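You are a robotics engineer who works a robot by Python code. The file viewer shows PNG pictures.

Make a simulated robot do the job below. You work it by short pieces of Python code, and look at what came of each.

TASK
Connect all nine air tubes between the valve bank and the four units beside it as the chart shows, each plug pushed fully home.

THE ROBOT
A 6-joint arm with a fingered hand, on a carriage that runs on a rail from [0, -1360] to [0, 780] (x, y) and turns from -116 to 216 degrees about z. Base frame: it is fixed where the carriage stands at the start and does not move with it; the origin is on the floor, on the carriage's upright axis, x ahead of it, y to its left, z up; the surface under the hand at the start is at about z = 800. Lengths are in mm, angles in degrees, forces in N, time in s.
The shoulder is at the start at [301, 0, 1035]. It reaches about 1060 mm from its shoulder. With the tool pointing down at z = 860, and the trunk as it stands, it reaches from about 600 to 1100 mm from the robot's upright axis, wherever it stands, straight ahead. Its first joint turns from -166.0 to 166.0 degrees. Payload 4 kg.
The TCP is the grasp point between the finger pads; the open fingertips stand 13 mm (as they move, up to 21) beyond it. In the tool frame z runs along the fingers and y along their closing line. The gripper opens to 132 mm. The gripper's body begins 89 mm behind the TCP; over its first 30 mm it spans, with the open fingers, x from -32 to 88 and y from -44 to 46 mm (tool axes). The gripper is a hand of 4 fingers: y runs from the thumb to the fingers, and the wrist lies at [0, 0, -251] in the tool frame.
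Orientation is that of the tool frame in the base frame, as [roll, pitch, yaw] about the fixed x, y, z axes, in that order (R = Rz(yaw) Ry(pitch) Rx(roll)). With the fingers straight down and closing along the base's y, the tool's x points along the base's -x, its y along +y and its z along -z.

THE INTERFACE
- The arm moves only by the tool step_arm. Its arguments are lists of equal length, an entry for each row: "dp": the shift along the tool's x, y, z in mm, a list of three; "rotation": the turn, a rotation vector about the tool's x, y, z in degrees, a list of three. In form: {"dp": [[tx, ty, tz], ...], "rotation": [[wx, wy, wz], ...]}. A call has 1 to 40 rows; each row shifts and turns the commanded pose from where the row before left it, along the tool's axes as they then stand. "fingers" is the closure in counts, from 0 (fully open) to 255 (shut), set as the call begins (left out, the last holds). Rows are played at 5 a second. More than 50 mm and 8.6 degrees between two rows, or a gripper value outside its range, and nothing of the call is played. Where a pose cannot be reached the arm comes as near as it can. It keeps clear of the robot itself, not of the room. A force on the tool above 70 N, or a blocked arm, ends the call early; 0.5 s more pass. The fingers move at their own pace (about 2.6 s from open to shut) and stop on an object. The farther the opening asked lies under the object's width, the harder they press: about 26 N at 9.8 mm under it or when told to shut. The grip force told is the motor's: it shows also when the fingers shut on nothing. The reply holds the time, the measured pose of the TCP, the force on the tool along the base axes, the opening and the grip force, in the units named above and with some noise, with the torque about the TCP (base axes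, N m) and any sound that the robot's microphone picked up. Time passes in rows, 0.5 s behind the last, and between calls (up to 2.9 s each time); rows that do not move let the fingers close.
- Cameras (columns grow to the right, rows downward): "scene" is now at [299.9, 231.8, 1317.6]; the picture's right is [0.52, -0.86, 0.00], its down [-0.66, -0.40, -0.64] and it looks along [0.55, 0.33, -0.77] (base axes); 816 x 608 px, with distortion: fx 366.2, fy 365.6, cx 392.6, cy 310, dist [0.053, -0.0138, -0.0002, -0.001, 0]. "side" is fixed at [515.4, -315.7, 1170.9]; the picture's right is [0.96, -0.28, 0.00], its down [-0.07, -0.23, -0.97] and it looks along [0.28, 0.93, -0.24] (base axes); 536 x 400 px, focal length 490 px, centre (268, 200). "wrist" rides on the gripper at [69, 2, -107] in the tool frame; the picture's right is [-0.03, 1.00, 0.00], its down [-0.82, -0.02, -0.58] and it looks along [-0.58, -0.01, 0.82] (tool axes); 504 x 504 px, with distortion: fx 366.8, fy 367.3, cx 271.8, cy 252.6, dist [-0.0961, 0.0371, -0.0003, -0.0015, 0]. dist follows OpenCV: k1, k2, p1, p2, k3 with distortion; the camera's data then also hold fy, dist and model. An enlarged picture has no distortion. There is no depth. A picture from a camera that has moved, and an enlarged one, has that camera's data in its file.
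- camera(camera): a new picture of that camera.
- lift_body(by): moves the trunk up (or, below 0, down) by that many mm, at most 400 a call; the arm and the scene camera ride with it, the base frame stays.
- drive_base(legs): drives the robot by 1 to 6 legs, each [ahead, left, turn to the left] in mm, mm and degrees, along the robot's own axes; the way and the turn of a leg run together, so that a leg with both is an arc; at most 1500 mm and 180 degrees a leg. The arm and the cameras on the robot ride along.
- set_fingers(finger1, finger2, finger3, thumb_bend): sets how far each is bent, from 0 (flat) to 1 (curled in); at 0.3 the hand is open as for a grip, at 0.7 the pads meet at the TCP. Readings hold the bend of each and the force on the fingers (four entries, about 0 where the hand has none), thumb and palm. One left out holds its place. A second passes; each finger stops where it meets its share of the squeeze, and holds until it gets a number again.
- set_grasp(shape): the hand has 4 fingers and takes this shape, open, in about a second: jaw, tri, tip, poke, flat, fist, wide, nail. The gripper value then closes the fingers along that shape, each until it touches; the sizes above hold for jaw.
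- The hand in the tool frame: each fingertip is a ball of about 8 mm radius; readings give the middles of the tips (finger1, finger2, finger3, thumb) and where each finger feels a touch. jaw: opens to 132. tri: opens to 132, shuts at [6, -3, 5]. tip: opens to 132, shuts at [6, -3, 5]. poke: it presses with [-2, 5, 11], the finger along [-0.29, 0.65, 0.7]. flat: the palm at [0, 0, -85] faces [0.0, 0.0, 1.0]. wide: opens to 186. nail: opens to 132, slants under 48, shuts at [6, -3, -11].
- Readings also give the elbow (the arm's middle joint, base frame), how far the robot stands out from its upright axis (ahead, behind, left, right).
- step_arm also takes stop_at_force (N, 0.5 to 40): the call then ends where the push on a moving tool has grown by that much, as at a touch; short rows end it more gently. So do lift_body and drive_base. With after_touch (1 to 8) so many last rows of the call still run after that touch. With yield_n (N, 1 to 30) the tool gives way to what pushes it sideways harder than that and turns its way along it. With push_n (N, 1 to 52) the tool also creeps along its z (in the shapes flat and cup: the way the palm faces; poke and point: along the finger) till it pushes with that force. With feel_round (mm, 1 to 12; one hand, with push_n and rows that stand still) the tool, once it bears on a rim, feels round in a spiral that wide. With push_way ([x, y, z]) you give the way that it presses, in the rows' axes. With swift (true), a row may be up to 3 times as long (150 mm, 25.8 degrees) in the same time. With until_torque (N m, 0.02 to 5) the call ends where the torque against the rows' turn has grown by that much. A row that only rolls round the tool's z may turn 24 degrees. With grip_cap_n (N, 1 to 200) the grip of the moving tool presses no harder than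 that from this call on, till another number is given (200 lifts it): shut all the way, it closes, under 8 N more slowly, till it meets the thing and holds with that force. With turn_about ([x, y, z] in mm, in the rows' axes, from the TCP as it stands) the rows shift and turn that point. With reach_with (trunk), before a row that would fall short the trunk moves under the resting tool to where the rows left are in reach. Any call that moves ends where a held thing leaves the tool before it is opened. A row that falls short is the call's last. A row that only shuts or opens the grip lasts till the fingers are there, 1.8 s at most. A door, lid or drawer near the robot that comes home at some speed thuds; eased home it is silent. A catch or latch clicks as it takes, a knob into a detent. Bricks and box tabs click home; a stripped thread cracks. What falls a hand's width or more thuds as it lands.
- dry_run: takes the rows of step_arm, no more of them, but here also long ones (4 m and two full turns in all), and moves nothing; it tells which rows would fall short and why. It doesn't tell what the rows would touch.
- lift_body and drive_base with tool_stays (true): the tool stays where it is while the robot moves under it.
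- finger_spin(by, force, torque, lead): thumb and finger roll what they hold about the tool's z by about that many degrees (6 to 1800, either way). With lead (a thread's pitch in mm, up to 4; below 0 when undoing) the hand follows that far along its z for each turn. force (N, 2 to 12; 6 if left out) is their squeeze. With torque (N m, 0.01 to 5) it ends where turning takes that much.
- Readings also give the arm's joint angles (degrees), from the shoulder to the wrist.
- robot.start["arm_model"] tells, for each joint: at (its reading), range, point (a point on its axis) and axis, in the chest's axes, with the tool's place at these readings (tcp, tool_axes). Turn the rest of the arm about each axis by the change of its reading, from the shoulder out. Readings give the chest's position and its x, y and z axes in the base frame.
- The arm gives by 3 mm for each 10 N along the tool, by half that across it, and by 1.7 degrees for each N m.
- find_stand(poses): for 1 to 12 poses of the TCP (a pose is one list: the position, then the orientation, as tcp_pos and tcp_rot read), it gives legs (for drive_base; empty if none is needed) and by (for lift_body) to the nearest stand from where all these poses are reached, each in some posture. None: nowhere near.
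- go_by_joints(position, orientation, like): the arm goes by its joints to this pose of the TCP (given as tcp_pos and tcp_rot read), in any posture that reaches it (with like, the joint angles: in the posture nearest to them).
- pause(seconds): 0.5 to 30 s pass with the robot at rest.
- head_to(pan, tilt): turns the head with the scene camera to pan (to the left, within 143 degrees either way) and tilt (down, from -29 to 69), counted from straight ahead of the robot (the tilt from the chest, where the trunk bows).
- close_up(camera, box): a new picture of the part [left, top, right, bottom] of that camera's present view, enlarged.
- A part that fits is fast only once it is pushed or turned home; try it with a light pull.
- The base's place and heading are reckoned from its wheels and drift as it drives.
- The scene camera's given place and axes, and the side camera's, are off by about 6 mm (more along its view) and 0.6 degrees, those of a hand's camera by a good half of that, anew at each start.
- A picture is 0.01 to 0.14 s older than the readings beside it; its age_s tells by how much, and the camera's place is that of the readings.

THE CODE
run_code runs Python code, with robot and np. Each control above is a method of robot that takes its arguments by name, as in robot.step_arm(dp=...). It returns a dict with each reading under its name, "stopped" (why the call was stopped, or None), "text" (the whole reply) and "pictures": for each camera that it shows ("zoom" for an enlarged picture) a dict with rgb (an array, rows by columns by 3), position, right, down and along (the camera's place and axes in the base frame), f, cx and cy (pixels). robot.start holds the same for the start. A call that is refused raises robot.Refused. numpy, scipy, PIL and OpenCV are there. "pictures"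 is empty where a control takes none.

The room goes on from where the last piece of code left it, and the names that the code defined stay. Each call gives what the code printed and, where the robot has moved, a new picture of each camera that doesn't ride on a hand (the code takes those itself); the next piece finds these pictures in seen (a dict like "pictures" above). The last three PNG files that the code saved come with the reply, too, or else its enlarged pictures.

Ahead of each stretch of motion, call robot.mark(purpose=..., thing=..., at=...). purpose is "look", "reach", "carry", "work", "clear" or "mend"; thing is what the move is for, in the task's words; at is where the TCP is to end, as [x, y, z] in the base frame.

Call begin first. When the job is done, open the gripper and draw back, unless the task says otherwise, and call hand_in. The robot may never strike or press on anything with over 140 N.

Request:
begin()

```text
The code runs in /workdir/runs/start0.
time: 0.0
tcp_pos: [716.1, 213.3, 1068.7]
tcp_rot: [180.0, 0.0, -179.9]
force: [0.8, -0.1, 0.2]
moment: [0.02, -0.02, -0.01]
gripper_width: 131.8
gripper_force: 0.1
shape: jaw
bend: [0.3, 0.3, 0.3, 0.3]
finger forces: [0.0, 0.1, 0.0, 0.0, 0.1, 0.0]
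fingertips: [[18.3, 74.0, 4.6], [-17.9, 74.3, 5.2], [-18.2, -74.1, 4.1], [18.2, -74.4, 5.1]]
joint angles: [-27.2, 9.8, 0.0, 105.7, 0.0, 64.5, -62.8]
elbow: [400.7, 51.3, 1447.3]
trunk travel left (down, up): [-350.0, 278.0]
robot x, y, heading: [0.5, -0.1, -0.2]
stands out: [775.0, 300.0, 1010.0, 1590.0]
chest position: [300.6, 0.2, 1035.5]
chest axes: [[1.0, 0.0, 0.0], [0.0, 1.0, 0.0], [0.0, 0.0, 1.0]]
head pan, tilt: [31.1, 49.9]
at 0 s; pictures: scene, side
```

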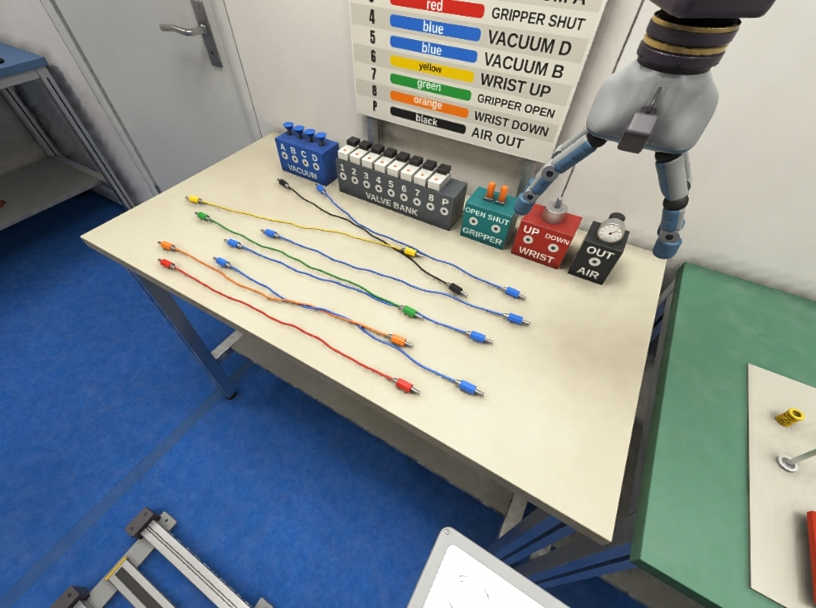

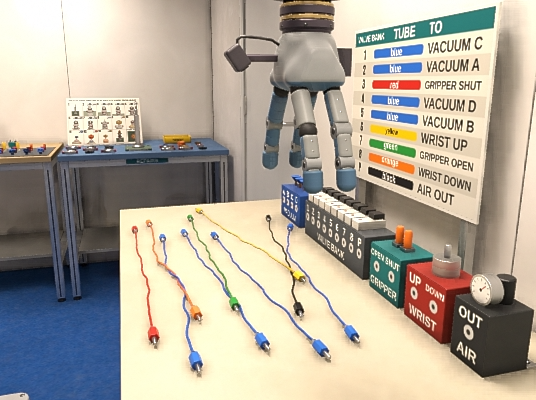

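```python
import numpy as np, cv2, os
from PIL import Image
print(robot.start.keys())
for k,v in robot.start.items():
    if k not in ('pictures','text'): print(k, v)
for c,p in robot.start['pictures'].items():
    print(c, {k:(v if k!='rgb' else v.shape) for k,v in p.items()})
z=robot.close_up(camera='side', box=[340,0,520,230])
print({k:(v if k!='rgb' else v.shape) for k,v in z['pictures']['zoom'].items()})
z=robot.close_up(camera='scene', box=[260,100,480,260])
z=robot.close_up(camera='scene', box=[440,160,660,320])
```

```text
dict_keys(['stopped', 'text', 'time', 'tcp_pos', 'tcp_rot', 'force', 'moment', 'gripper_width', 'gripper_force', 'shape', 'bend', 'finger forces', 'fingertips', 'joint angles', 'elbow', 'trunk travel left (down, up)', 'robot x, y, heading', 'stands out', 'chest position', 'chest axes', 'head pan, tilt', 'pictures', 'arm_model'])
stopped None
time 0.0
tcp_pos [716.1, 213.3, 1068.7]
tcp_rot [180.0, 0.0, -179.9]
force [0.8, -0.1, 0.2]
moment [0.02, -0.02, -0.01]
gripper_width 131.8
gripper_force 0.1
shape jaw
bend [0.3, 0.3, 0.3, 0.3]
finger forces [0.0, 0.1, 0.0, 0.0, 0.1, 0.0]
fingertips [[18.3, 74.0, 4.6], [-17.9, 74.3, 5.2], [-18.2, -74.1, 4.1], [18.2, -74.4, 5.1]]
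joint angles [-27.2, 9.8, 0.0, 105.7, 0.0, 64.5, -62.8]
elbow [400.7, 51.3, 1447.3]
trunk travel left (down, up) [-350.0, 278.0]
robot x, y, heading [0.5, -0.1, -0.2]
stands out [775.0, 300.0, 1010.0, 1590.0]
chest position [300.6, 0.2, 1035.5]
chest axes [[1.0, 0.0, 0.0], [0.0, 1.0, 0.0], [0.0, 0.0, 1.0]]
head pan, tilt [31.1, 49.9]
arm_model {'at': [-27.18, 9.85, 0.0, 105.69, -0.01, 64.45, -62.82], 'range': [[-164.0, 164.0], [-84.0, 118.0], [0.0, 0.0], [2.0, 147.0], [-164.0, 164.0], [-115.0, 115.0], [-172.0, 172.0]], 'point': [[0.0, 0.0, -162.5], [0.0, 0.0, 0.0], [19.4, 9.9, 125.3], [99.6, 51.2, 410.9], [211.6, 108.6, 395.2], [416.8, 214.0, 284.9], [416.8, 214.0, 214.9]], 'axis': [[0.0, 0.0, -1.0], [-0.4568, 0.8896, 0.0], [0.0, 0.0, 0.0], [-0.4568, 0.8896, 0.0], [0.8026, 0.4122, -0.4312], [-0.4568, 0.8895, -0.0001], [0.0001, -0.0001, -1.0]], 'slides': [False, False, False, False, False, False, False], 'tcp': [416.8, 214.0, 33.6], 'tool_axes': [[-1.0, 0.0, -0.0001], [0.0, 1.0, -0.0001], [0.0001, -0.0001, -1.0]]}
scene {'position': array([ 299.9,  231.8, 1317.6]), 'right': array([ 0.5171, -0.856 ,  0.    ]), 'down': array([-0.6551, -0.3957, -0.6436]), 'along': array([ 0.5509,  0.3328, -0.7654]), 'f': 366.2, 'cx': 392.6, 'cy': 310.0, 'fy': 365.6, 'dist': array([ 0.053 , -0.0138, -0.0002, -0.001 ,  0.    ]), 'model': 'radial', 'age_s': 0.082, 'rgb': (608, 816, 3)}
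wrist {'position': array([ 648.5,  215.1, 1175.6]), 'right': array([2.470e-02, 9.997e-01, 7.000e-04]), 'down': array([ 0.8161, -0.0206,  0.5775]), 'along': array([ 0.5773, -0.0137, -0.8164]), 'f': 366.8, 'cx': 271.8, 'cy': 252.6, 'fy': 367.3, 'dist': array([-0.0961,  0.0371, -0.0003, -0.0015,  0.    ]), 'model': 'radial', 'age_s': 0.072, 'rgb': (504, 504, 3)}
side {'position': array([ 515.4, -315.7, 1170.9]), 'right': array([ 0.9589, -0.2838,  0.    ]), 'down': array([-0.0678, -0.2292, -0.971 ]), 'along': array([ 0.2756,  0.9311, -0.2391]), 'f': 489.7, 'cx': 268.0, 'cy': 200.0, 'age_s': 0.083, 'rgb': (400, 536, 3)}
{'position': array([ 515.4, -315.7, 1170.9]), 'right': array([ 0.9589, -0.2838,  0.    ]), 'down': array([-0.0678, -0.2292, -0.971 ]), 'along': array([ 0.2756,  0.9311, -0.2391]), 'f': 851.7, 'cx': 69.9, 'cy': 347.8, 'age_s': 0.083, 'rgb': (400, 536, 3)}
at 0 s; pictures: 002_zoom.png, 003_zoom.png, 004_zoom.png
```

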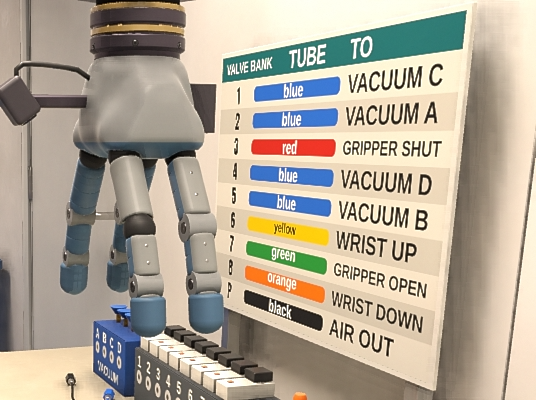

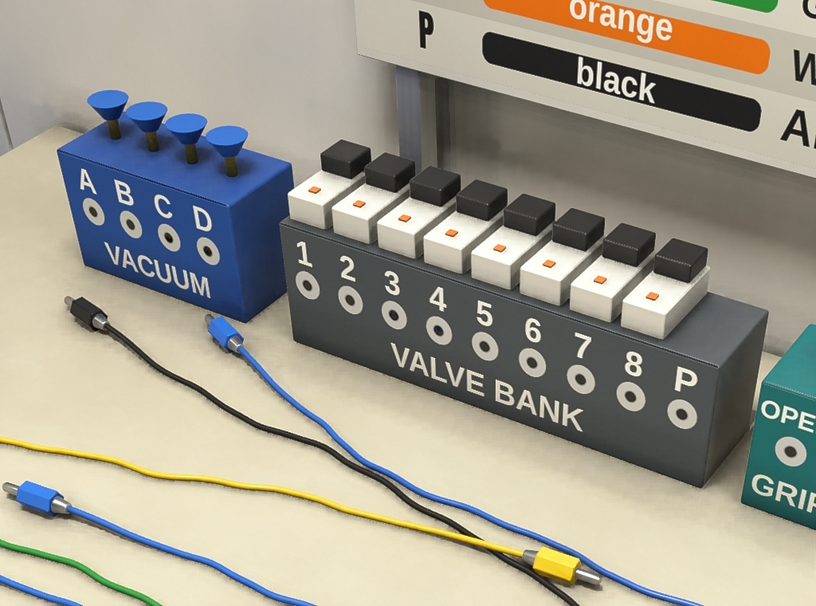

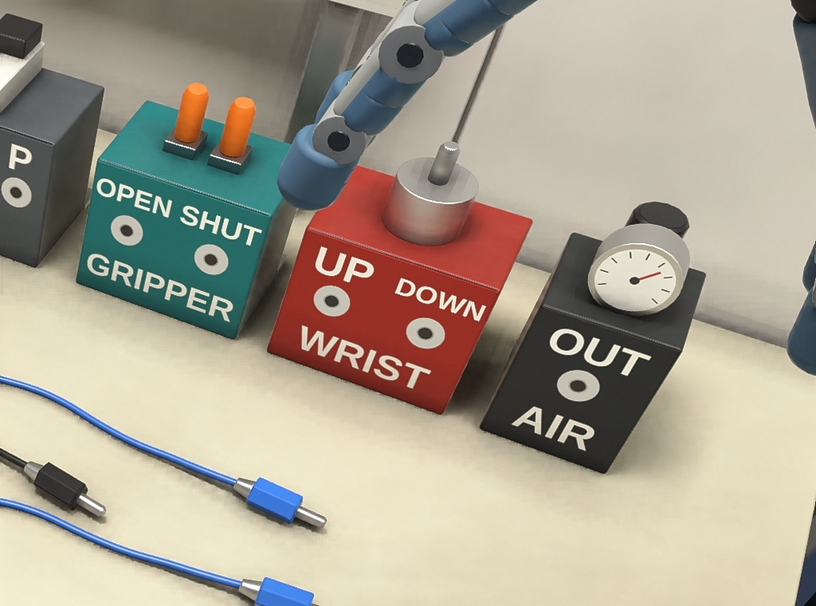

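```python
def save(p,name): Image.fromarray(np.asarray(p['rgb']).astype(np.uint8)).save(name)
P0={}
P0['wrist']=robot.camera(camera='wrist')['pictures']['wrist']
P0['z_left']=robot.close_up(camera='scene', box=[145,165,345,315])['pictures']['zoom']
P0['z_right']=robot.close_up(camera='scene', box=[335,235,555,405])['pictures']['zoom']
save(P0['wrist'],'a.png'); save(P0['z_left'],'b.png'); save(P0['z_right'],'c.png')
print(os.getcwd(), os.listdir('.'))
```

```text
/workdir/runs/start0 ['now.json', '.link', '.new', 'a.png', '.mark', 'c.png', '.shown', 'printed.txt', 'pics', 'b.png']
at 0 s; pictures: a.png, b.png, c.png
```

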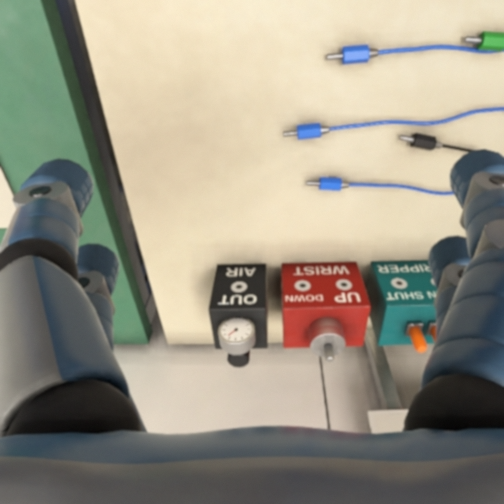

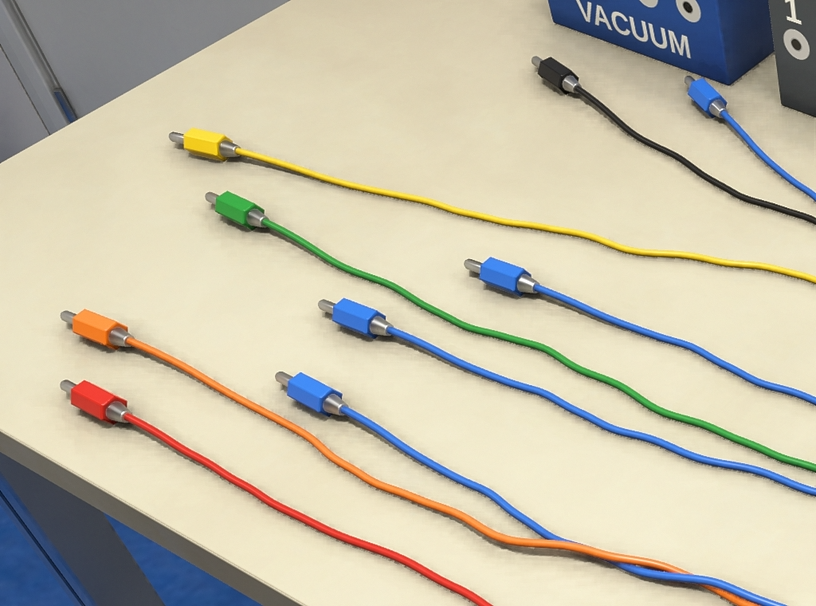

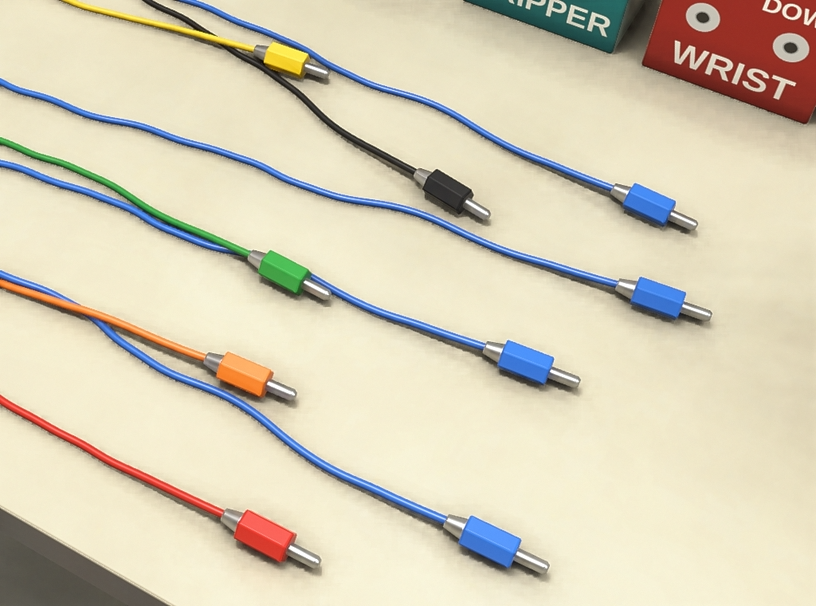

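```python
from scipy.spatial.transform import Rotation as Rot
from scipy.optimize import least_squares
np.set_printoptions(precision=1,suppress=True,linewidth=160)
def ray(p,u,v):
    f=p['f']; fy=p.get('fy',f) or f
    if p.get('dist') is not None:
        K=np.array([[f,0,p['cx']],[0,fy,p['cy']],[0,0,1.]])
        x,y=cv2.undistortPoints(np.array([[[u,v]]],float),K,np.array(p['dist'],float))[0,0]
    else: x=(u-p['cx'])/f; y=(v-p['cy'])/fy
    d=np.array(p['right'])*x+np.array(p['down'])*y+np.array(p['along'])
    return np.array(p['position'],float), d/np.linalg.norm(d)
def proj(p,X):
    X=np.atleast_2d(np.array(X,float))-np.array(p['position'])
    c=np.stack([X@p['right'],X@p['down'],X@p['along']],1)
    x=c[:,0]/c[:,2]; y=c[:,1]/c[:,2]
    f=p['f']; fy=p.get('fy',f) or f
    if p.get('dist') is not None:
        k1,k2,p1,p2,k3=p['dist']; r2=x*x+y*y; s=1+k1*r2+k2*r2*r2+k3*r2**3
        x,y=x*s+2*p1*x*y+p2*(r2+2*x*x), y*s+p1*(r2+2*y*y)+2*p2*x*y
    o=np.stack([x*f+p['cx'],y*fy+p['cy']],1)
    return o[0] if len(o)==1 else o
def onz(p,u,v,z):
    o,d=ray(p,u,v); return o+d*(z-o[2])/d[2]
def onplane(p,u,v,P,n):
    o,d=ray(p,u,v); return o+d*((np.array(P)-o)@n)/(d@n)
def tri(*obs):
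    A=np.zeros((3,3)); b=np.zeros(3); R=[ray(*o) for o in obs]
    for o,d in R:
        M=np.eye(3)-np.outer(d,d); A+=M; b+=M@o
    X=np.linalg.solve(A,b)
    return X,[round(float(np.linalg.norm(np.cross(X-o,d))),1) for o,d in R]
S=robot.start['pictures']
sc,sd,wr=S['scene'],S['side'],P0['wrist']
print('AIR out',tri((sc,595,261),(sd,469,334),(wr,239,287)))
print('DOWN',tri((sc,553,248),(sd,433,306),(wr,303,286)))
print('UP',tri((sc,528,239),(sd,415,293),(wr,343,285)))
print('blue1',tri((sc,512,292),(sd,351,333),(wr,331,184)))
print('blue2',tri((sc,516,318),(sd,320,348),(wr,309,131)))
print('blue3',tri((sc,478,337),(sd,261,341),(wr,356,54)))
print('black',tri((sc,456,288),(sd,298,308),(wr,424,142)))
print('red R',tri((sc,405,385),(sd,154,334)))
print('red L',tri((sc,167,264),(sd,135,229)))
print('yellow L',tri((sc,194,200),(sd,200,211)))
P0['sd1']=robot.close_up(camera='side', box=[270,165,400,290])['pictures']['zoom']
P0['sd2']=robot.close_up(camera='side', box=[360,220,536,380])['pictures']['zoom']
P0['sd3']=robot.close_up(camera='side', box=[120,200,380,390])['pictures']['zoom']
```

```text
AIR out (array([935.7, 171.8, 844.1]), [4.1, 1.1, 4.0])
DOWN (array([932.7, 248.3, 847.3]), [3.4, 2.1, 3.9])
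UP (array([934.2, 297. , 846.5]), [4.6, 1.9, 5.2])
blue1 (array([820.2, 279.7, 806.7]), [4.1, 0.6, 3.7])
blue2 (array([760.6, 252.9, 808.3]), [3.9, 1.9, 2.9])
blue3 (array([688.4, 294.3, 807.6]), [3.4, 3.0, 3.5])
black (array([772.1, 373.6, 809.5]), [4.2, 1.7, 4.1])
red R (array([542.4, 356.9, 809.4]), [3.2, 3.2])
red L (array([531.3, 889.2, 813.5]), [3.1, 3.1])
yellow L (array([ 713.1, 1030.8,  808.2]), [1.7, 1.7])
at 0 s; pictures: 008_zoom.png, 009_zoom.png, 010_zoom.png
```

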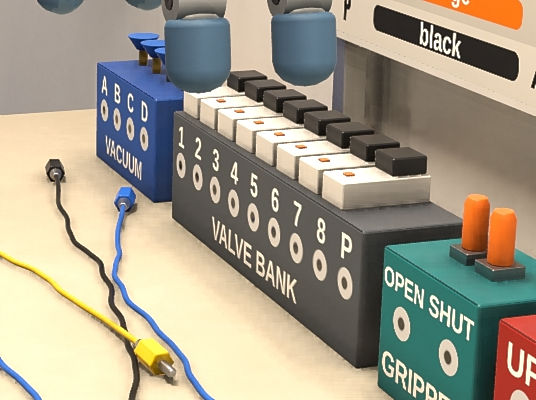

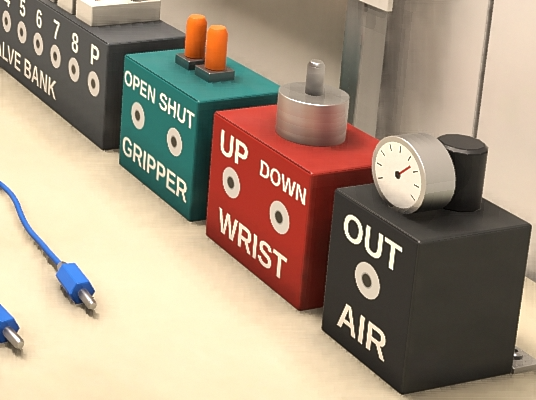

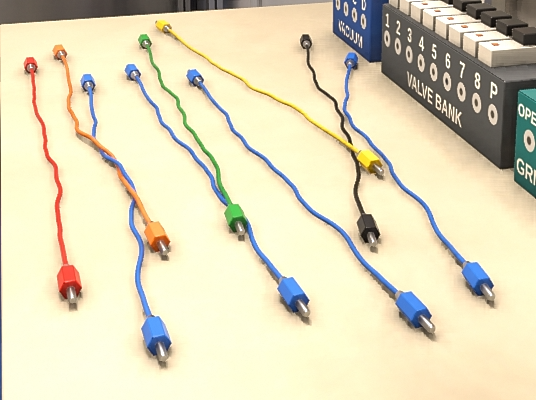

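```python
def zoom(cam,u,v,w):
    W,H={'scene':(816,608),'side':(536,400),'wrist':(504,504)}[cam]
    h=w*H/W
    l=min(max(u-w/2,0),W-w); t=min(max(v-h/2,0),H-h)
    return robot.close_up(camera=cam,box=[int(round(l)),int(round(t)),int(round(l+w)),int(round(t+h))])['pictures']['zoom']
def ringfit(p,u,v,r):
    # centre of the light ring round (u,v): threshold, fill, ellipse
    im=np.asarray(p['rgb']).astype(np.float32)
    g=im.min(2)
    u0,v0=int(round(u)),int(round(v)); R=int(r*1.7)
    x0,y0=max(u0-R,0),max(v0-R,0)
    sub=g[y0:v0+R+1,x0:u0+R+1]
    k=4; sub=cv2.resize(sub,None,fx=k,fy=k,interpolation=cv2.INTER_CUBIC)
    th=(np.percentile(sub,20)+np.percentile(sub,92))/2
    m=(sub>th).astype(np.uint8)
    cs,_=cv2.findContours(m,cv2.RETR_EXTERNAL,cv2.CHAIN_APPROX_NONE)
    c0=((u-x0+.5)*k-.5,(v-y0+.5)*k-.5)
    cs=[c for c in cs if len(c)>20]
    c=max(cs,key=lambda c:cv2.pointPolygonTest(c,c0,True))
    (cx,cy),(a,b),ang=cv2.fitEllipse(c)
    return (cx+.5)/k-.5+x0,(cy+.5)/k-.5+y0,a/k,b/k
names=['A','B','C','D','1','2','3','4','5','6','7','8','P','OPEN','SHUT','UP','DOWN','OUT']
zs=[robot.close_up(camera='scene', box=[260,100,480,260])['pictures']['zoom'],robot.close_up(camera='scene', box=[440,160,660,320])['pictures']['zoom']]
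g_sc=dict(zip(names,[(0,93,211),(0,130,224),(0,169,237),(0,208,251),(0,307,285),(0,350,299),(0,394,314),(0,438,330),(0,485,346),(0,532,362),(0,581,379),(0,631,396),(0,682,414),(1,126,230),(1,211,260),(1,331,301),(1,425,333),(1,578,385)]))
zd=[P0['sd1'],P0['sd2']]
g_sd=dict(zip(names,[(0,104,110),(0,117,119),(0,130,129),(0,144,139),(0,180,165),(0,197,177),(0,215,190),(0,233,203),(0,253,217),(0,274,232),(0,297,248),(0,320,265),(0,345,283),(1,138,116),(1,175,142),(1,231,182),(1,279,217),(1,367,280)]))
OBS=[]
for n in names:
    i,u,v=g_sc[n]; a=ringfit(zs[i],u,v,15)
    j,u,v=g_sd[n]; b=ringfit(zd[j],u,v,14 if n not in 'ABCD' else 10)
    X,e=tri((zs[i],a[0],a[1]),(zd[j],b[0],b[1]))
    OBS.append(('scene0',zs[i],n,a[0],a[1])); OBS.append(('side',zd[j],n,b[0],b[1]))
    print(n,np.array(a),np.array(b),X,e)
```

```text
A [ 93.2 211.2  16.5  30.8] [104.  109.9   7.2  21.8] [931.  931.8 850.5] [1.6, 1.6]
B [130.5 224.   17.1  30.9] [116.7 118.9   7.2  22.8] [931.2 898.7 850.3] [1.5, 1.5]
C [168.7 237.2  17.7  31. ] [129.9 128.4   7.6  23.2] [931.4 865.7 850.1] [1.4, 1.4]
D [207.8 250.6  18.2  31. ] [143.6 138.4   8.1  24. ] [931.5 832.5 850. ] [1.3, 1.3]
1 [307.2 284.8  19.6  31.2] [180.5 164.9   9.   25.6] [932.1 751.8 849.4] [1.0, 1.0]
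2 [350.1 299.6  20.3  31.2] [197.2 176.9   9.2  26. ] [932.4 718.4 849.2] [1.0, 1.0]
3 [393.7 314.6  21.1  31.4] [214.6 189.4   9.8  26.6] [932.6 685.2 849. ] [0.9, 0.9]
4 [438.6 330.   21.8  31.5] [233.1 202.7  10.4  27.3] [932.8 652.  848.8] [0.8, 0.8]
5 [484.7 345.9  22.5  31.7] [252.8 216.8  11.   28.3] [933.2 618.8 848.5] [0.7, 0.7]
6 [532.  362.2  23.4  31.8] [273.6 231.8  11.6  29.2] [933.4 585.5 848.2] [0.6, 0.6]
7 [580.5 378.9  24.2  32.1] [295.7 247.7  12.4  30.1] [933.8 552.2 847.9] [0.5, 0.5]
8 [630.5 396.   25.   32.3] [319.3 264.7  13.2  31. ] [934.1 518.8 847.7] [0.4, 0.4]
P [681.8 413.7  25.9  32.6] [344.5 282.8  14.2  32.7] [934.4 485.5 847.4] [0.3, 0.3]
OPEN [126.4 230.   28.1  33.9] [137.5 115.2  13.   27.6] [935.1 417.8 846.8] [0.1, 0.1]
SHUT [210.9 259.   29.1  35.2] [174.  141.4  14.6  29.2] [935.8 368.5 846.2] [0.0, 0.0]
UP [331.4 300.5  30.1  36.7] [230.8 182.3  16.5  31.7] [936.7 301.4 845.4] [0.2, 0.2]
DOWN [425.1 332.7  30.6  38.9] [279.  217.   18.5  34.2] [937.4 251.9 844.8] [0.3, 0.3]
OUT [577.9 385.3  31.1  42.5] [366.9 280.1  22.5  39. ] [938.6 175.4 843.8] [0.6, 0.6]
at 0 s; pictures: 011_zoom.png, 012_zoom.png
```

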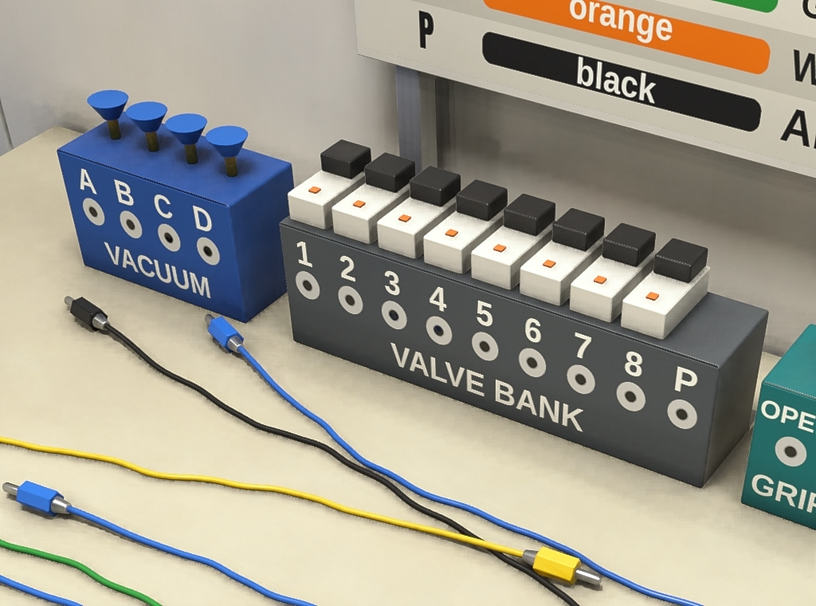

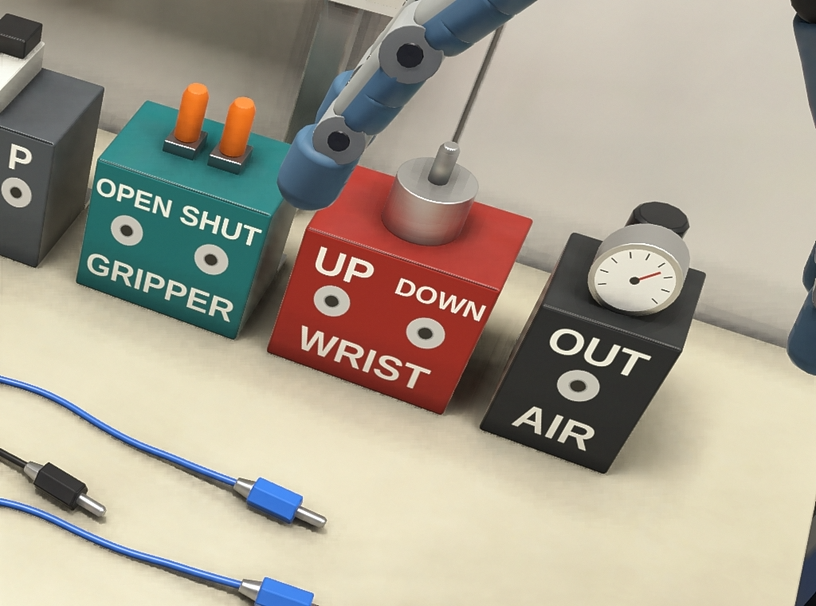

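```python
za=zoom('scene',468,387,70); zb=zoom('wrist',320,150,120); zc=zoom('scene',330,320,150)
save(za,'a.png'); save(zb,'b.png'); save(zc,'c.png')
```

```text
at 0 s; pictures: a.png, b.png, c.png
```

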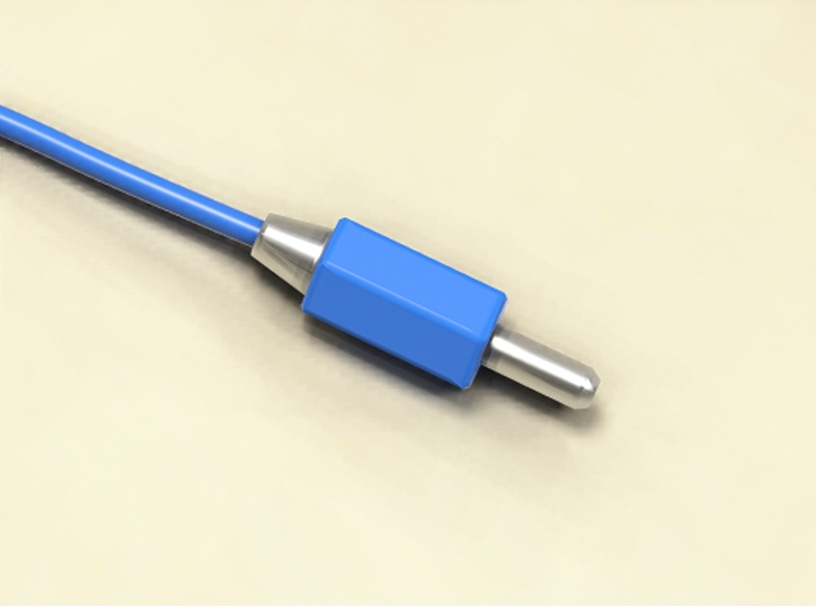

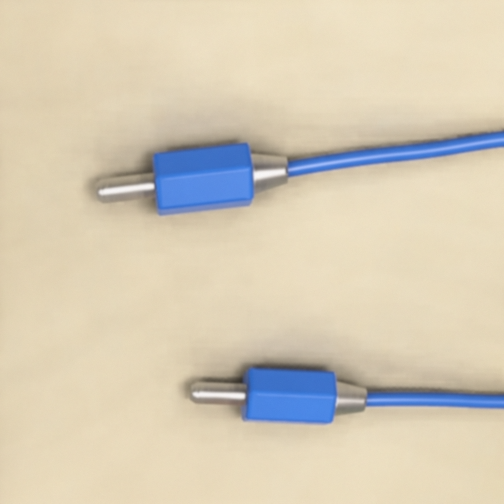

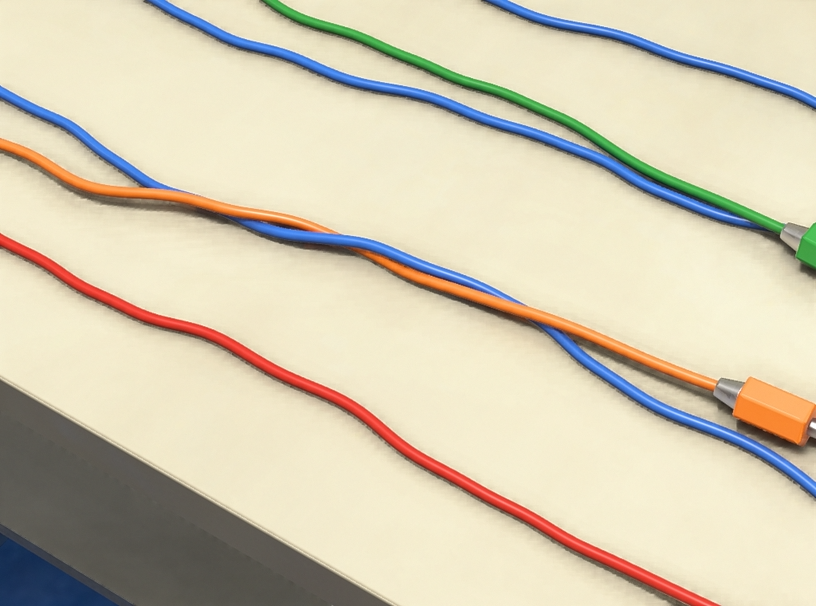

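```python
def show(r,keys=('stopped','time','tcp_pos','tcp_rot','force','moment','gripper_width','gripper_force','bend','finger forces','fingertips','joint angles')):
    for k in keys:
        if k in r: print(k,':',r[k])
    extra=[k for k in r if k not in robot.start and k not in keys]
    for k in extra: print(k,':',r[k])
z1=zoom('side',305,150,160); save(z1,'a.png')
robot.mark(purpose='reach',thing='first air tube plug',at=[716,213,1069])
r=robot.set_grasp(shape='tip'); print(r['text'])
z2=zoom('side',305,130,220); save(z2,'b.png')
w=robot.camera(camera='wrist')['pictures']['wrist']; save(w,'c.png')
```

```text
time: 0.9
tcp_pos: [716.2, 213.3, 1068.8]
tcp_rot: [180.0, 0.0, -179.9]
force: [0.3, 0.3, -0.5]
moment: [0.02, 0.0, -0.01]
gripper_width: 131.8
gripper_force: 0.0
shape: tip
bend: [0.3, 0.3, 0.3, 0.3]
finger forces: [0.1, 0.0, 0.1, 0.0, 0.0, 0.0]
fingertips: [[18.3, 74.0, 4.6], [-17.9, 74.3, 5.2], [-18.2, -74.1, 4.1], [18.2, -74.4, 5.1]]
joint angles: [-27.2, 9.8, 0.0, 105.7, 0.0, 64.5, -62.8]
elbow: [400.7, 51.3, 1447.3]
trunk travel left (down, up): [-350.0, 278.0]
robot x, y, heading: [0.5, -0.1, -0.2]
stands out: [775.0, 300.0, 1010.0, 1590.0]
chest position: [300.6, 0.2, 1035.5]
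chest axes: [[1.0, 0.0, 0.0], [0.0, 1.0, 0.0], [0.0, 0.0, 1.0]]
head pan, tilt: [31.1, 49.9]
at 1 s; pictures: scene, side, a.png, b.png, c.png
```

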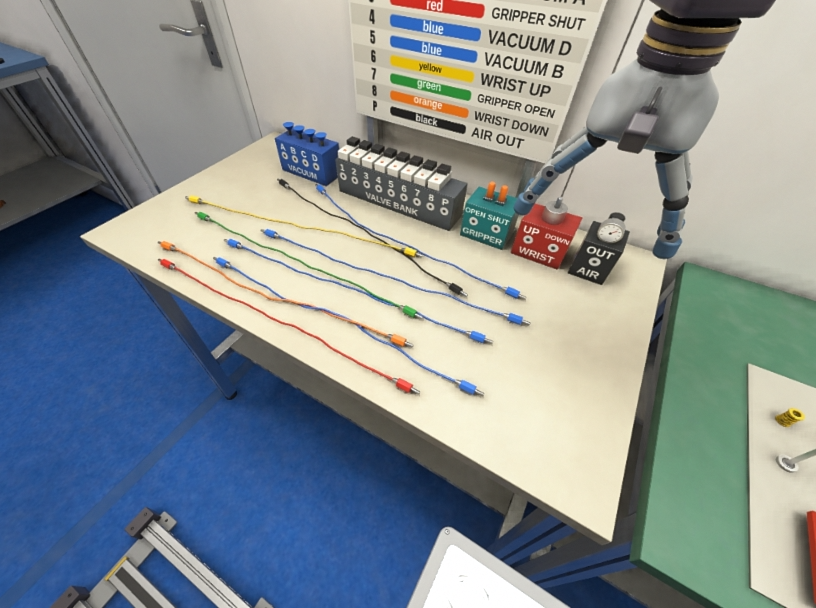

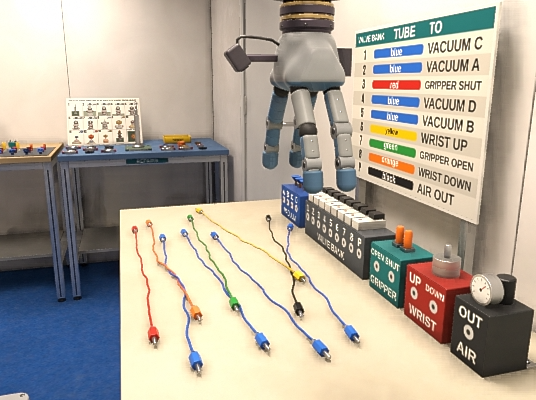

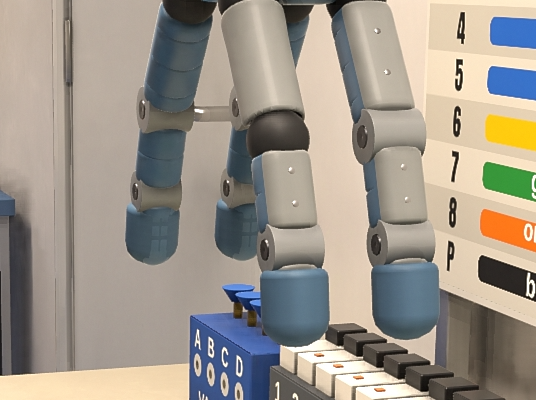

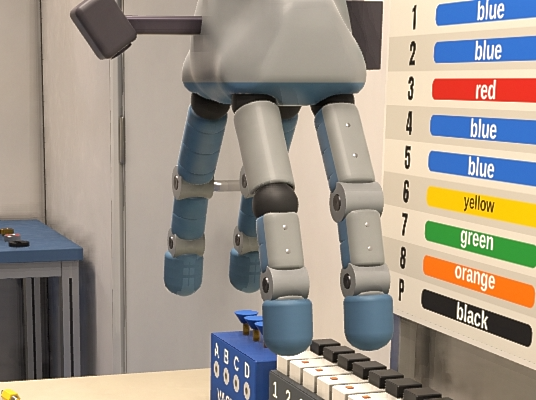

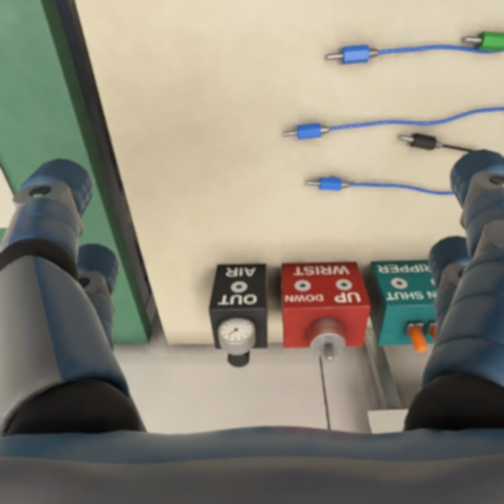

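```python
AM=robot.start['arm_model']
J_at=np.array(AM['at']); J_pt=np.array(AM['point']); J_ax=np.array(AM['axis']); J_rng=np.array(AM['range'])
T_R=np.array(AM['tool_axes']).T; T_p=np.array(AM['tcp'])
def fk(q,chest,pts=False):
    R=np.eye(3); t=np.zeros(3); P=[]
    for i in range(7):
        P.append(R@J_pt[i]+t+chest)
        if i==2: continue
        a=J_ax[i]/np.linalg.norm(J_ax[i])
        Ri=Rot.from_rotvec(a*np.radians(q[i]-J_at[i])).as_matrix()
        t=t+R@(J_pt[i]-Ri@J_pt[i]); R=R@Ri
    if pts: return np.array(P)
    return R@T_p+t+chest, R@T_R
def ik(p,R,chest,q0):
    idx=[0,1,3,4,5,6]
    def f(x):
        q=np.zeros(7); q[idx]=x; pp,RR=fk(q,chest)
        return np.r_[pp-p,300*Rot.from_matrix(RR@R.T).as_rotvec()]
    s=least_squares(f,np.clip(np.array(q0)[idx],J_rng[idx,0]+.01,J_rng[idx,1]-.01),bounds=(J_rng[idx,0],J_rng[idx,1]))
    q=np.zeros(7); q[idx]=s.x
    return q,np.linalg.norm(s.fun)
def Rtool(head,tilt,flip=False):
    # plug points along heading 'head' (deg about z from +x); the fingers lean toward it by tilt
    d=np.array([np.cos(np.radians(head)),np.sin(np.radians(head)),0]); t=np.radians(tilt)
    z=d*np.sin(t)+np.array([0,0,-np.cos(t)])
    x=-(d*np.cos(t)+np.array([0,0,np.sin(t)]))
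    if flip: x=-x
    return np.stack([x,np.cross(z,x),z],1)
zl,zr=P0['z_left'],P0['z_right']
PL={'yellowL':(zl,171,136,236,151),'greenL':(zl,208,196,263,221),'orangeL':(zl,63,315,127,341),'redL':(zl,63,384,126,416),
'b4L':(zl,278,377,341,409),'b3L':(zl,320,304,387,330),'b2L':(zl,467,263,534,287),'blackL':(zl,534,60,577,88),'b1L':(zl,688,79,724,113),
'yellowR':(zr,328,74,255,51),'blackR':(zr,489,216,418,174),'b1R':(zr,697,226,615,190),'b2R':(zr,711,316,619,286),'greenR':(zr,330,296,251,257),
'b3R':(zr,579,382,486,348),'orangeR':(zr,296,397,209,358),'redR':(zr,319,563,226,516),'b4R':(zr,548,569,448,521)}
PLUG={}
for n,(p,u,v,u2,v2) in PL.items():
    a=onz(p,u,v,808); b=onz(p,u2,v2,808); d=a-b
    PLUG[n]=(b+(a-b)*21/47,np.degrees(np.arctan2(d[1],d[0])))
    print(n,PLUG[n][0],round(PLUG[n][1],1),'len',round(np.linalg.norm(d),1))
for t in ['yellow','green','orange','red','black','b1','b2','b3','b4']: print(t,round(np.linalg.norm(PLUG[t+'L'][0]-PLUG[t+'R'][0])))
print('chart bottom corners',tri((sc,357,114),(sd,351,172)),tri((sc,548,162),(sd,477,224)))
print('table', onz(sc,80,237,800),onz(sc,611,543,800),onz(sc,667,255,800),onz(sc,275,133,800))
```

```text
yellowL [ 717.3 1032.9  808. ] 101.7 len 46.7
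greenL [682.6 965.3 808. ] 90.0 len 45.6
orangeL [573.6 945.4 808. ] 94.6 len 46.5
redL [537.4 898.9 808. ] 91.2 len 46.8
b4L [596.4 811.  808. ] 89.8 len 45.2
b3L [649.8 836.3 808. ] 94.0 len 46.3
b2L [716.  794.6 808. ] 94.3 len 45.7
blackL [882.4 905.2 808. ] 76.9 len 46.3
b1L [911.3 808.8 808. ] 66.6 len 46.6
yellowR [821.3 502.8 808. ] -84.6 len 46.8
blackR [773.9 376.8 808. ] -100.6 len 46.2
b1R [820.3 281.1 808. ] -93.2 len 45.9
b2R [761.3 256.1 808. ] -83.5 len 45.9
greenR [679.1 423.8 808. ] -92.1 len 46.8
b3R [690.6 297.5 808. ] -84.6 len 46.1
orangeR [615.1 408.8 808. ] -87.7 len 46.9
redR [545.7 358.1 808. ] -88.5 len 45.8
b4R [593.7 273.4 808. ] -88.7 len 46.2
yellow 540
green 542
orange 538
red 541
black 539
b1 535
b2 540
b3 540
b4 538
chart bottom corners (array([1057.8,  787.8,  941.5]), [3.8, 3.8]) (array([1066.6,  330.6,  938.6]), [0.4, 0.4])
table [ 502.1 1133.1  800. ] [497.9  50.1 800. ] [1091.3   49.7  800. ] [1089.  1124.2  800. ]
at 1 s; pictures: none, as the robot has not moved
```

```python
SOCK0={n:tri(*[(o[1],o[3],o[4]) for o in OBS if o[2]==n])[0] for n in names}
def margin(q):
    idx=[0,1,3,4,5,6]
    return np.min(np.minimum(q[idx]-J_rng[idx,0],J_rng[idx,1]-q[idx]))
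def solve(p,R,chest):
    w=p-251*R[:,2]-chest; j1=-np.degrees(np.arctan2(w[1],w[0]))
    best=None
    for j7 in (-90,0,90):
        q,e=ik(p,R,chest,[j1,20,0,100,0,60,j7])
        if best is None or e<best[1]-.1: best=(q,e)
        if e<.1: break
    return best
for ys,lift in [(580,0),(580,100)]:
  chest=np.array([300.6,ys,1035.5+lift])
  for tilt in (0,25,40):
    print('stand',ys,lift,'tilt',tilt)
    for n in ['redL','redR','b4L','orangeR','yellowL','b1L','b1R']:
        q,e=solve(PLUG[n][0],Rtool(PLUG[n][1],tilt),chest); print('  ',n,q,round(e,1),round(margin(q)))
    for n in ['A','5','OUT']:
        q,e=solve(SOCK0[n]-[12,0,0],Rtool(0,tilt),chest); print('  ',n,q,round(e,1),round(margin(q)))
```

```text
stand 580 0 tilt 0
   redL [ -53.4   26.7    0.   132.5    0.    20.8 -127.8] 0.0 14
   redR [ 42.2  22.2   0.  143.2   0.   14.6 -43.6] 0.0 4
   b4L [ -38.    25.1    0.   136.1    0.    18.8 -141.8] 0.0 11
   orangeR [ 28.6  24.    0.  138.9   0.   17.2 -30.9] 0.0 8
   yellowL [ -47.4   45.2    0.    91.6   -0.    43.2 -144.3] 0.0 28
   b1L [ -20.5   49.2    0.    83.1   -0.    47.7 -136. ] 0.0 36
   b1R [ 29.9  43.5   0.   95.1  -0.   41.3 -26.7] 0.0 52
   A [-29.6  53.7   0.   66.2  -0.   60.1 -60.4] 0.0 55
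   5 [ -3.6  42.4   0.   89.6  -0.   48.  -86.4] 0.0 57
   OUT [  32.9   59.8    0.    54.7   -0.    65.5 -122.9] 0.0 49
stand 580 0 tilt 25
   redL [-41.7  25.7   0.  145.  -68.9 -20.2 -69.1] 0.0 2
   redR [ 25.3  24.6   0.  147.  -88.8  22.4  61. ] 30.0 0
   b4L [-22.9  25.7   0.  144.9 -87.6 -22.9 -67.3] 0.0 2
   orangeR [ 11.8  25.5   0.  145.5 -84.5  24.3  68.4] 0.0 1
   yellowL [ -38.5   42.1    0.   103.4 -133.4  -31.2  -13. ] 0.0 31
   b1L [ -13.    44.2    0.    98.6 -135.6  -29.1   -1.4] 0.0 28
   b1R [ 20.1  42.1   0.  103.4 -44.5  35.2  20.2] 0.0 44
   A [-34.5  44.1   0.   90.1 -30.5  28.1 -30.7] 0.0 57
   5 [ -4.3  34.1   0.  111.6 -11.    9.5 -75.2] 0.0 35
   OUT [  37.9   48.9    0.    81.3   28.6   32.8 -149.8] 0.0 22
stand 580 0 tilt 40
   redL [-32.9  31.6   0.  147.  -62.4 -38.7 -86.1] 14.4 0
   redR [ 13.3  32.2   0.  147.  -95.6  39.6  82.4] 43.9 0
   b4L [-13.2  31.7   0.  147.  -78.4 -39.7 -87.7] 1.7 0
   orangeR [  1.8  31.7   0.  146.6 -92.   39.9  87.3] 0.0 0
   yellowL [ -33.3   44.1    0.   107.6 -104.6  -38.2  -44.3] 0.0 39
   b1L [ -8.4  45.2   0.  104.7 -99.5 -33.6 -39.7] 0.0 42
   b1R [ 14.6  44.7   0.  105.9 -67.2  43.1  45.3] 0.0 41
   A [-37.6  42.9   0.  100.  -81.9  23.3  21.8] 0.0 47
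   5 [ -4.8  33.6   0.  121.8  11.5 -15.7 -97.4] 0.0 25
   OUT [  41.1   47.3    0.    91.6 -108.1  -26.4  -13.7] 0.0 55
stand 580 100 tilt 0
   redL [ -53.4   41.4    0.   131.4    0.     7.2 -127.8] 0.0 16
   redR [ 42.2  39.7   0.  142.   -0.1  -1.7 -43.6] 0.0 5
   b4L [ -38.    40.6    0.   135.     0.     4.4 -141.8] 0.0 12
   orangeR [ 28.6  40.2   0.  137.7   0.1   2.1 -30.9] 0.0 9
   yellowL [ -47.4   54.9    0.    90.7   -0.    34.4 -144.3] 0.0 28
   b1L [ -20.5   58.4    0.    82.1   -0.    39.5 -136. ] 0.0 36
   b1R [ 29.9  53.5   0.   94.2   0.   32.3 -26.7] 0.0 53
   A [-29.6  61.4   0.   66.9  -0.   51.7 -60.4] 0.0 57
   5 [ -3.6  51.4   0.   90.1  -0.   38.5 -86.4] 0.0 57
   OUT [  32.9   67.2    0.    55.2   -0.    57.6 -122.9] 0.0 49
stand 580 100 tilt 25
   redL [-41.7  43.8   0.  142.6 -40.7 -29.6 -99.9] 0.0 4
   redR [  25.2   44.8    0.   147.  -131.4   30.8  107.5] 16.9 0
   b4L [ -22.9   43.8    0.   142.5  -55.7  -28.1 -102.4] 0.0 4
   orangeR [  11.8   43.8    0.   143.1 -117.2   27.5  104.6] 0.0 4
   yellowL [ -38.5   53.     0.   101.6 -119.8  -25.7  -28.4] 0.0 44
   b1L [ -13.    54.8    0.    96.9 -121.7  -23.6  -16.8] 0.0 42
   b1R [ 20.1  53.    0.  101.6 -55.6  29.3  33.3] 0.0 45
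   A [-34.5  53.5   0.   89.8 -42.4  20.8 -17.7] 0.0 57
   5 [  -4.3   45.3    0.   111.3   50.3   -2.4 -136.4] 0.0 36
   OUT [  37.9   57.8    0.    80.8   36.7   25.8 -159.1] 0.0 13
stand 580 100 tilt 40
   redL [ -33.2   50.7    0.   145.4  -45.2  -50.2 -107.9] 0.0 2
   redR [  13.3   52.9    0.   147.  -120.8   47.7  114.2] 20.1 0
   b4L [ -13.3   50.3    0.   143.2  -62.6  -44.8 -108.7] 0.0 4
   orangeR [   1.8   50.2    0.   142.4 -108.3   42.5  108.8] 0.0 5
   yellowL [-33.3  55.7   0.  104.5 -93.4 -36.8 -58.4] 0.0 42
   b1L [ -8.4  56.7   0.  101.7 -86.7 -33.2 -55. ] 0.0 45
   b1R [ 14.6  56.3   0.  102.8 -76.2  40.4  57.4] 0.0 44
   A [ -37.6   53.4    0.    98.5 -102.8   23.7   44.5] 0.0 48
   5 [ -4.8  46.6   0.  120.2   6.9 -26.8 -92.4] 0.0 27
   OUT [ 41.1  57.3   0.   89.8 -91.1 -25.  -32.5] 0.0 57
at 1 s; pictures: none, as the robot has not moved
```

```python
W0=[zoom('wrist',290,290,170)]
robot.mark(purpose='reach',thing='air tubes in front of the valve bank',at=[716,803,1069])
r=robot.drive_base(legs=[[0,590,0]]); show(r,('stopped','time','tcp_pos','tcp_rot','robot x, y, heading','chest position','chest axes','joint angles'))
r=robot.head_to(pan=-18,tilt=47); print(r['head pan, tilt'])
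w=robot.camera(camera='wrist')['pictures']['wrist']; save(w,'c.png')
```

```text
stopped : None
time : 4.3
tcp_pos : [714.7, 808.2, 1068.8]
tcp_rot : [-180.0, 0.0, -179.5]
robot x, y, heading : [-1.8, 584.8, 0.5]
chest position : [301.1, 589.9, 1035.6]
chest axes : [[1.0, 0.0095, 0.0], [-0.0095, 1.0, 0.0], [0.0, 0.0, 1.0]]
joint angles : [-27.2, 9.9, 0.0, 105.7, 0.0, 64.5, -62.8]
[-18.1, 47.0]
at 6 s; pictures: scene, side, c.png
```

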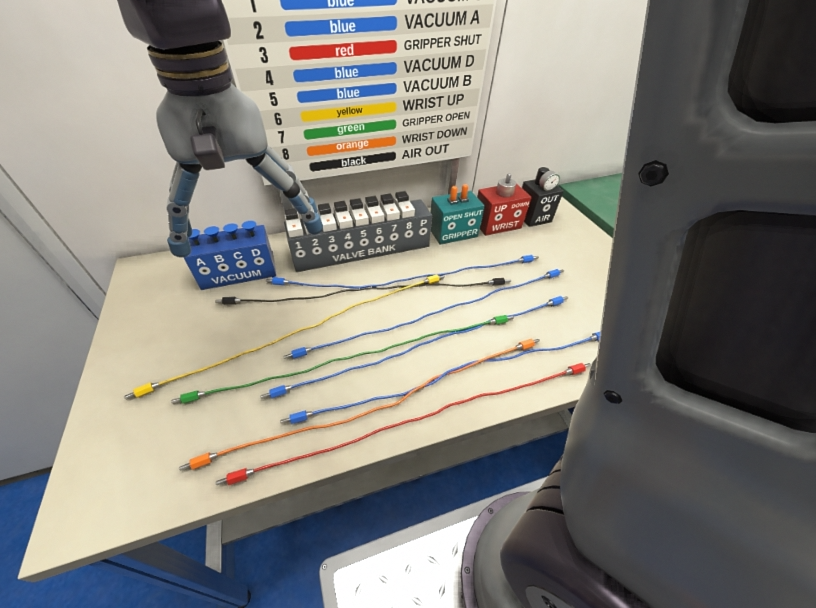

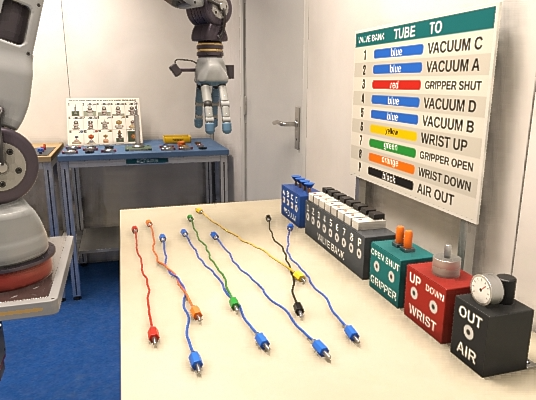

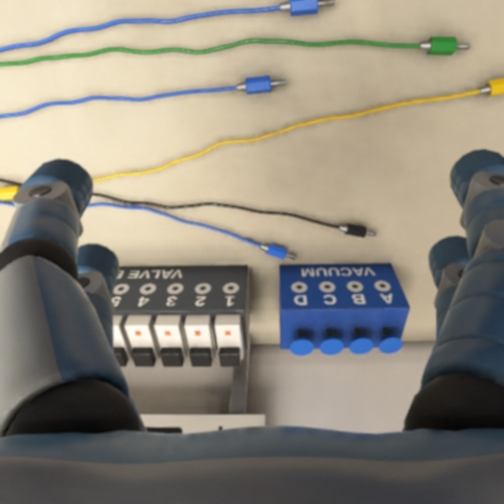

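```python
sc1=seen['scene']; w1=w
def pose(r):
    return np.array(r['tcp_pos'],float), Rot.from_euler('xyz',r['tcp_rot'],degrees=True).as_matrix()
def addobs(tag,cam,p0,ns,wd,rad,store=None,off=(0,0)):
    # enlarge round the sockets ns and fit their rings
    uv=np.atleast_2d(proj(p0,[SOCK0[n] for n in ns]))+off
    c=(uv.min(0)+uv.max(0))/2
    z=zoom(cam,c[0],c[1],wd); res=[]
    for n in ns:
        u,v=proj(z,SOCK0[n])+np.array(off)*z['f']/p0['f']
        a=ringfit(z,u,v,rad); res.append((tag,z,n,a[0],a[1])); print(n,np.array([u,v]),np.array(a))
    return z,res
print(proj(sc1,[SOCK0[n] for n in names])); print(proj(w1,[SOCK0[n] for n in names[:9]]))
Z1=[zoom('scene',235,265,140),zoom('scene',362,238,160),zoom('scene',500,218,140),zoom('wrist',342,290,126),zoom('wrist',180,290,140)]
save(Z1[1],'a.png'); save(Z1[3],'b.png'); save(Z1[4],'c.png')
R_w1=r
```

```text
[[206.8 271.6]
 [225.2 268.3]
 [243.2 265.1]
 [260.7 261.9]
 [301.8 254.5]
 [318.2 251.5]
 [334.1 248.6]
 [349.7 245.7]
 [364.9 242.9]
 [380.  240.1]
 [394.7 237.3]
 [409.2 234.6]
 [423.4 231.9]
 [451.6 226.5]
 [471.5 222.7]
 [497.9 217.6]
 [516.9 214. ]
 [545.4 208.4]]
[[378.8 289.5]
 [351.  290. ]
 [323.1 290.5]
 [294.9 290.9]
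 [226.4 291.9]
 [198.4 292.1]
 [170.8 292.4]
 [143.5 292.6]
 [116.7 292.8]]
at 6 s; pictures: a.png, b.png, c.png
```

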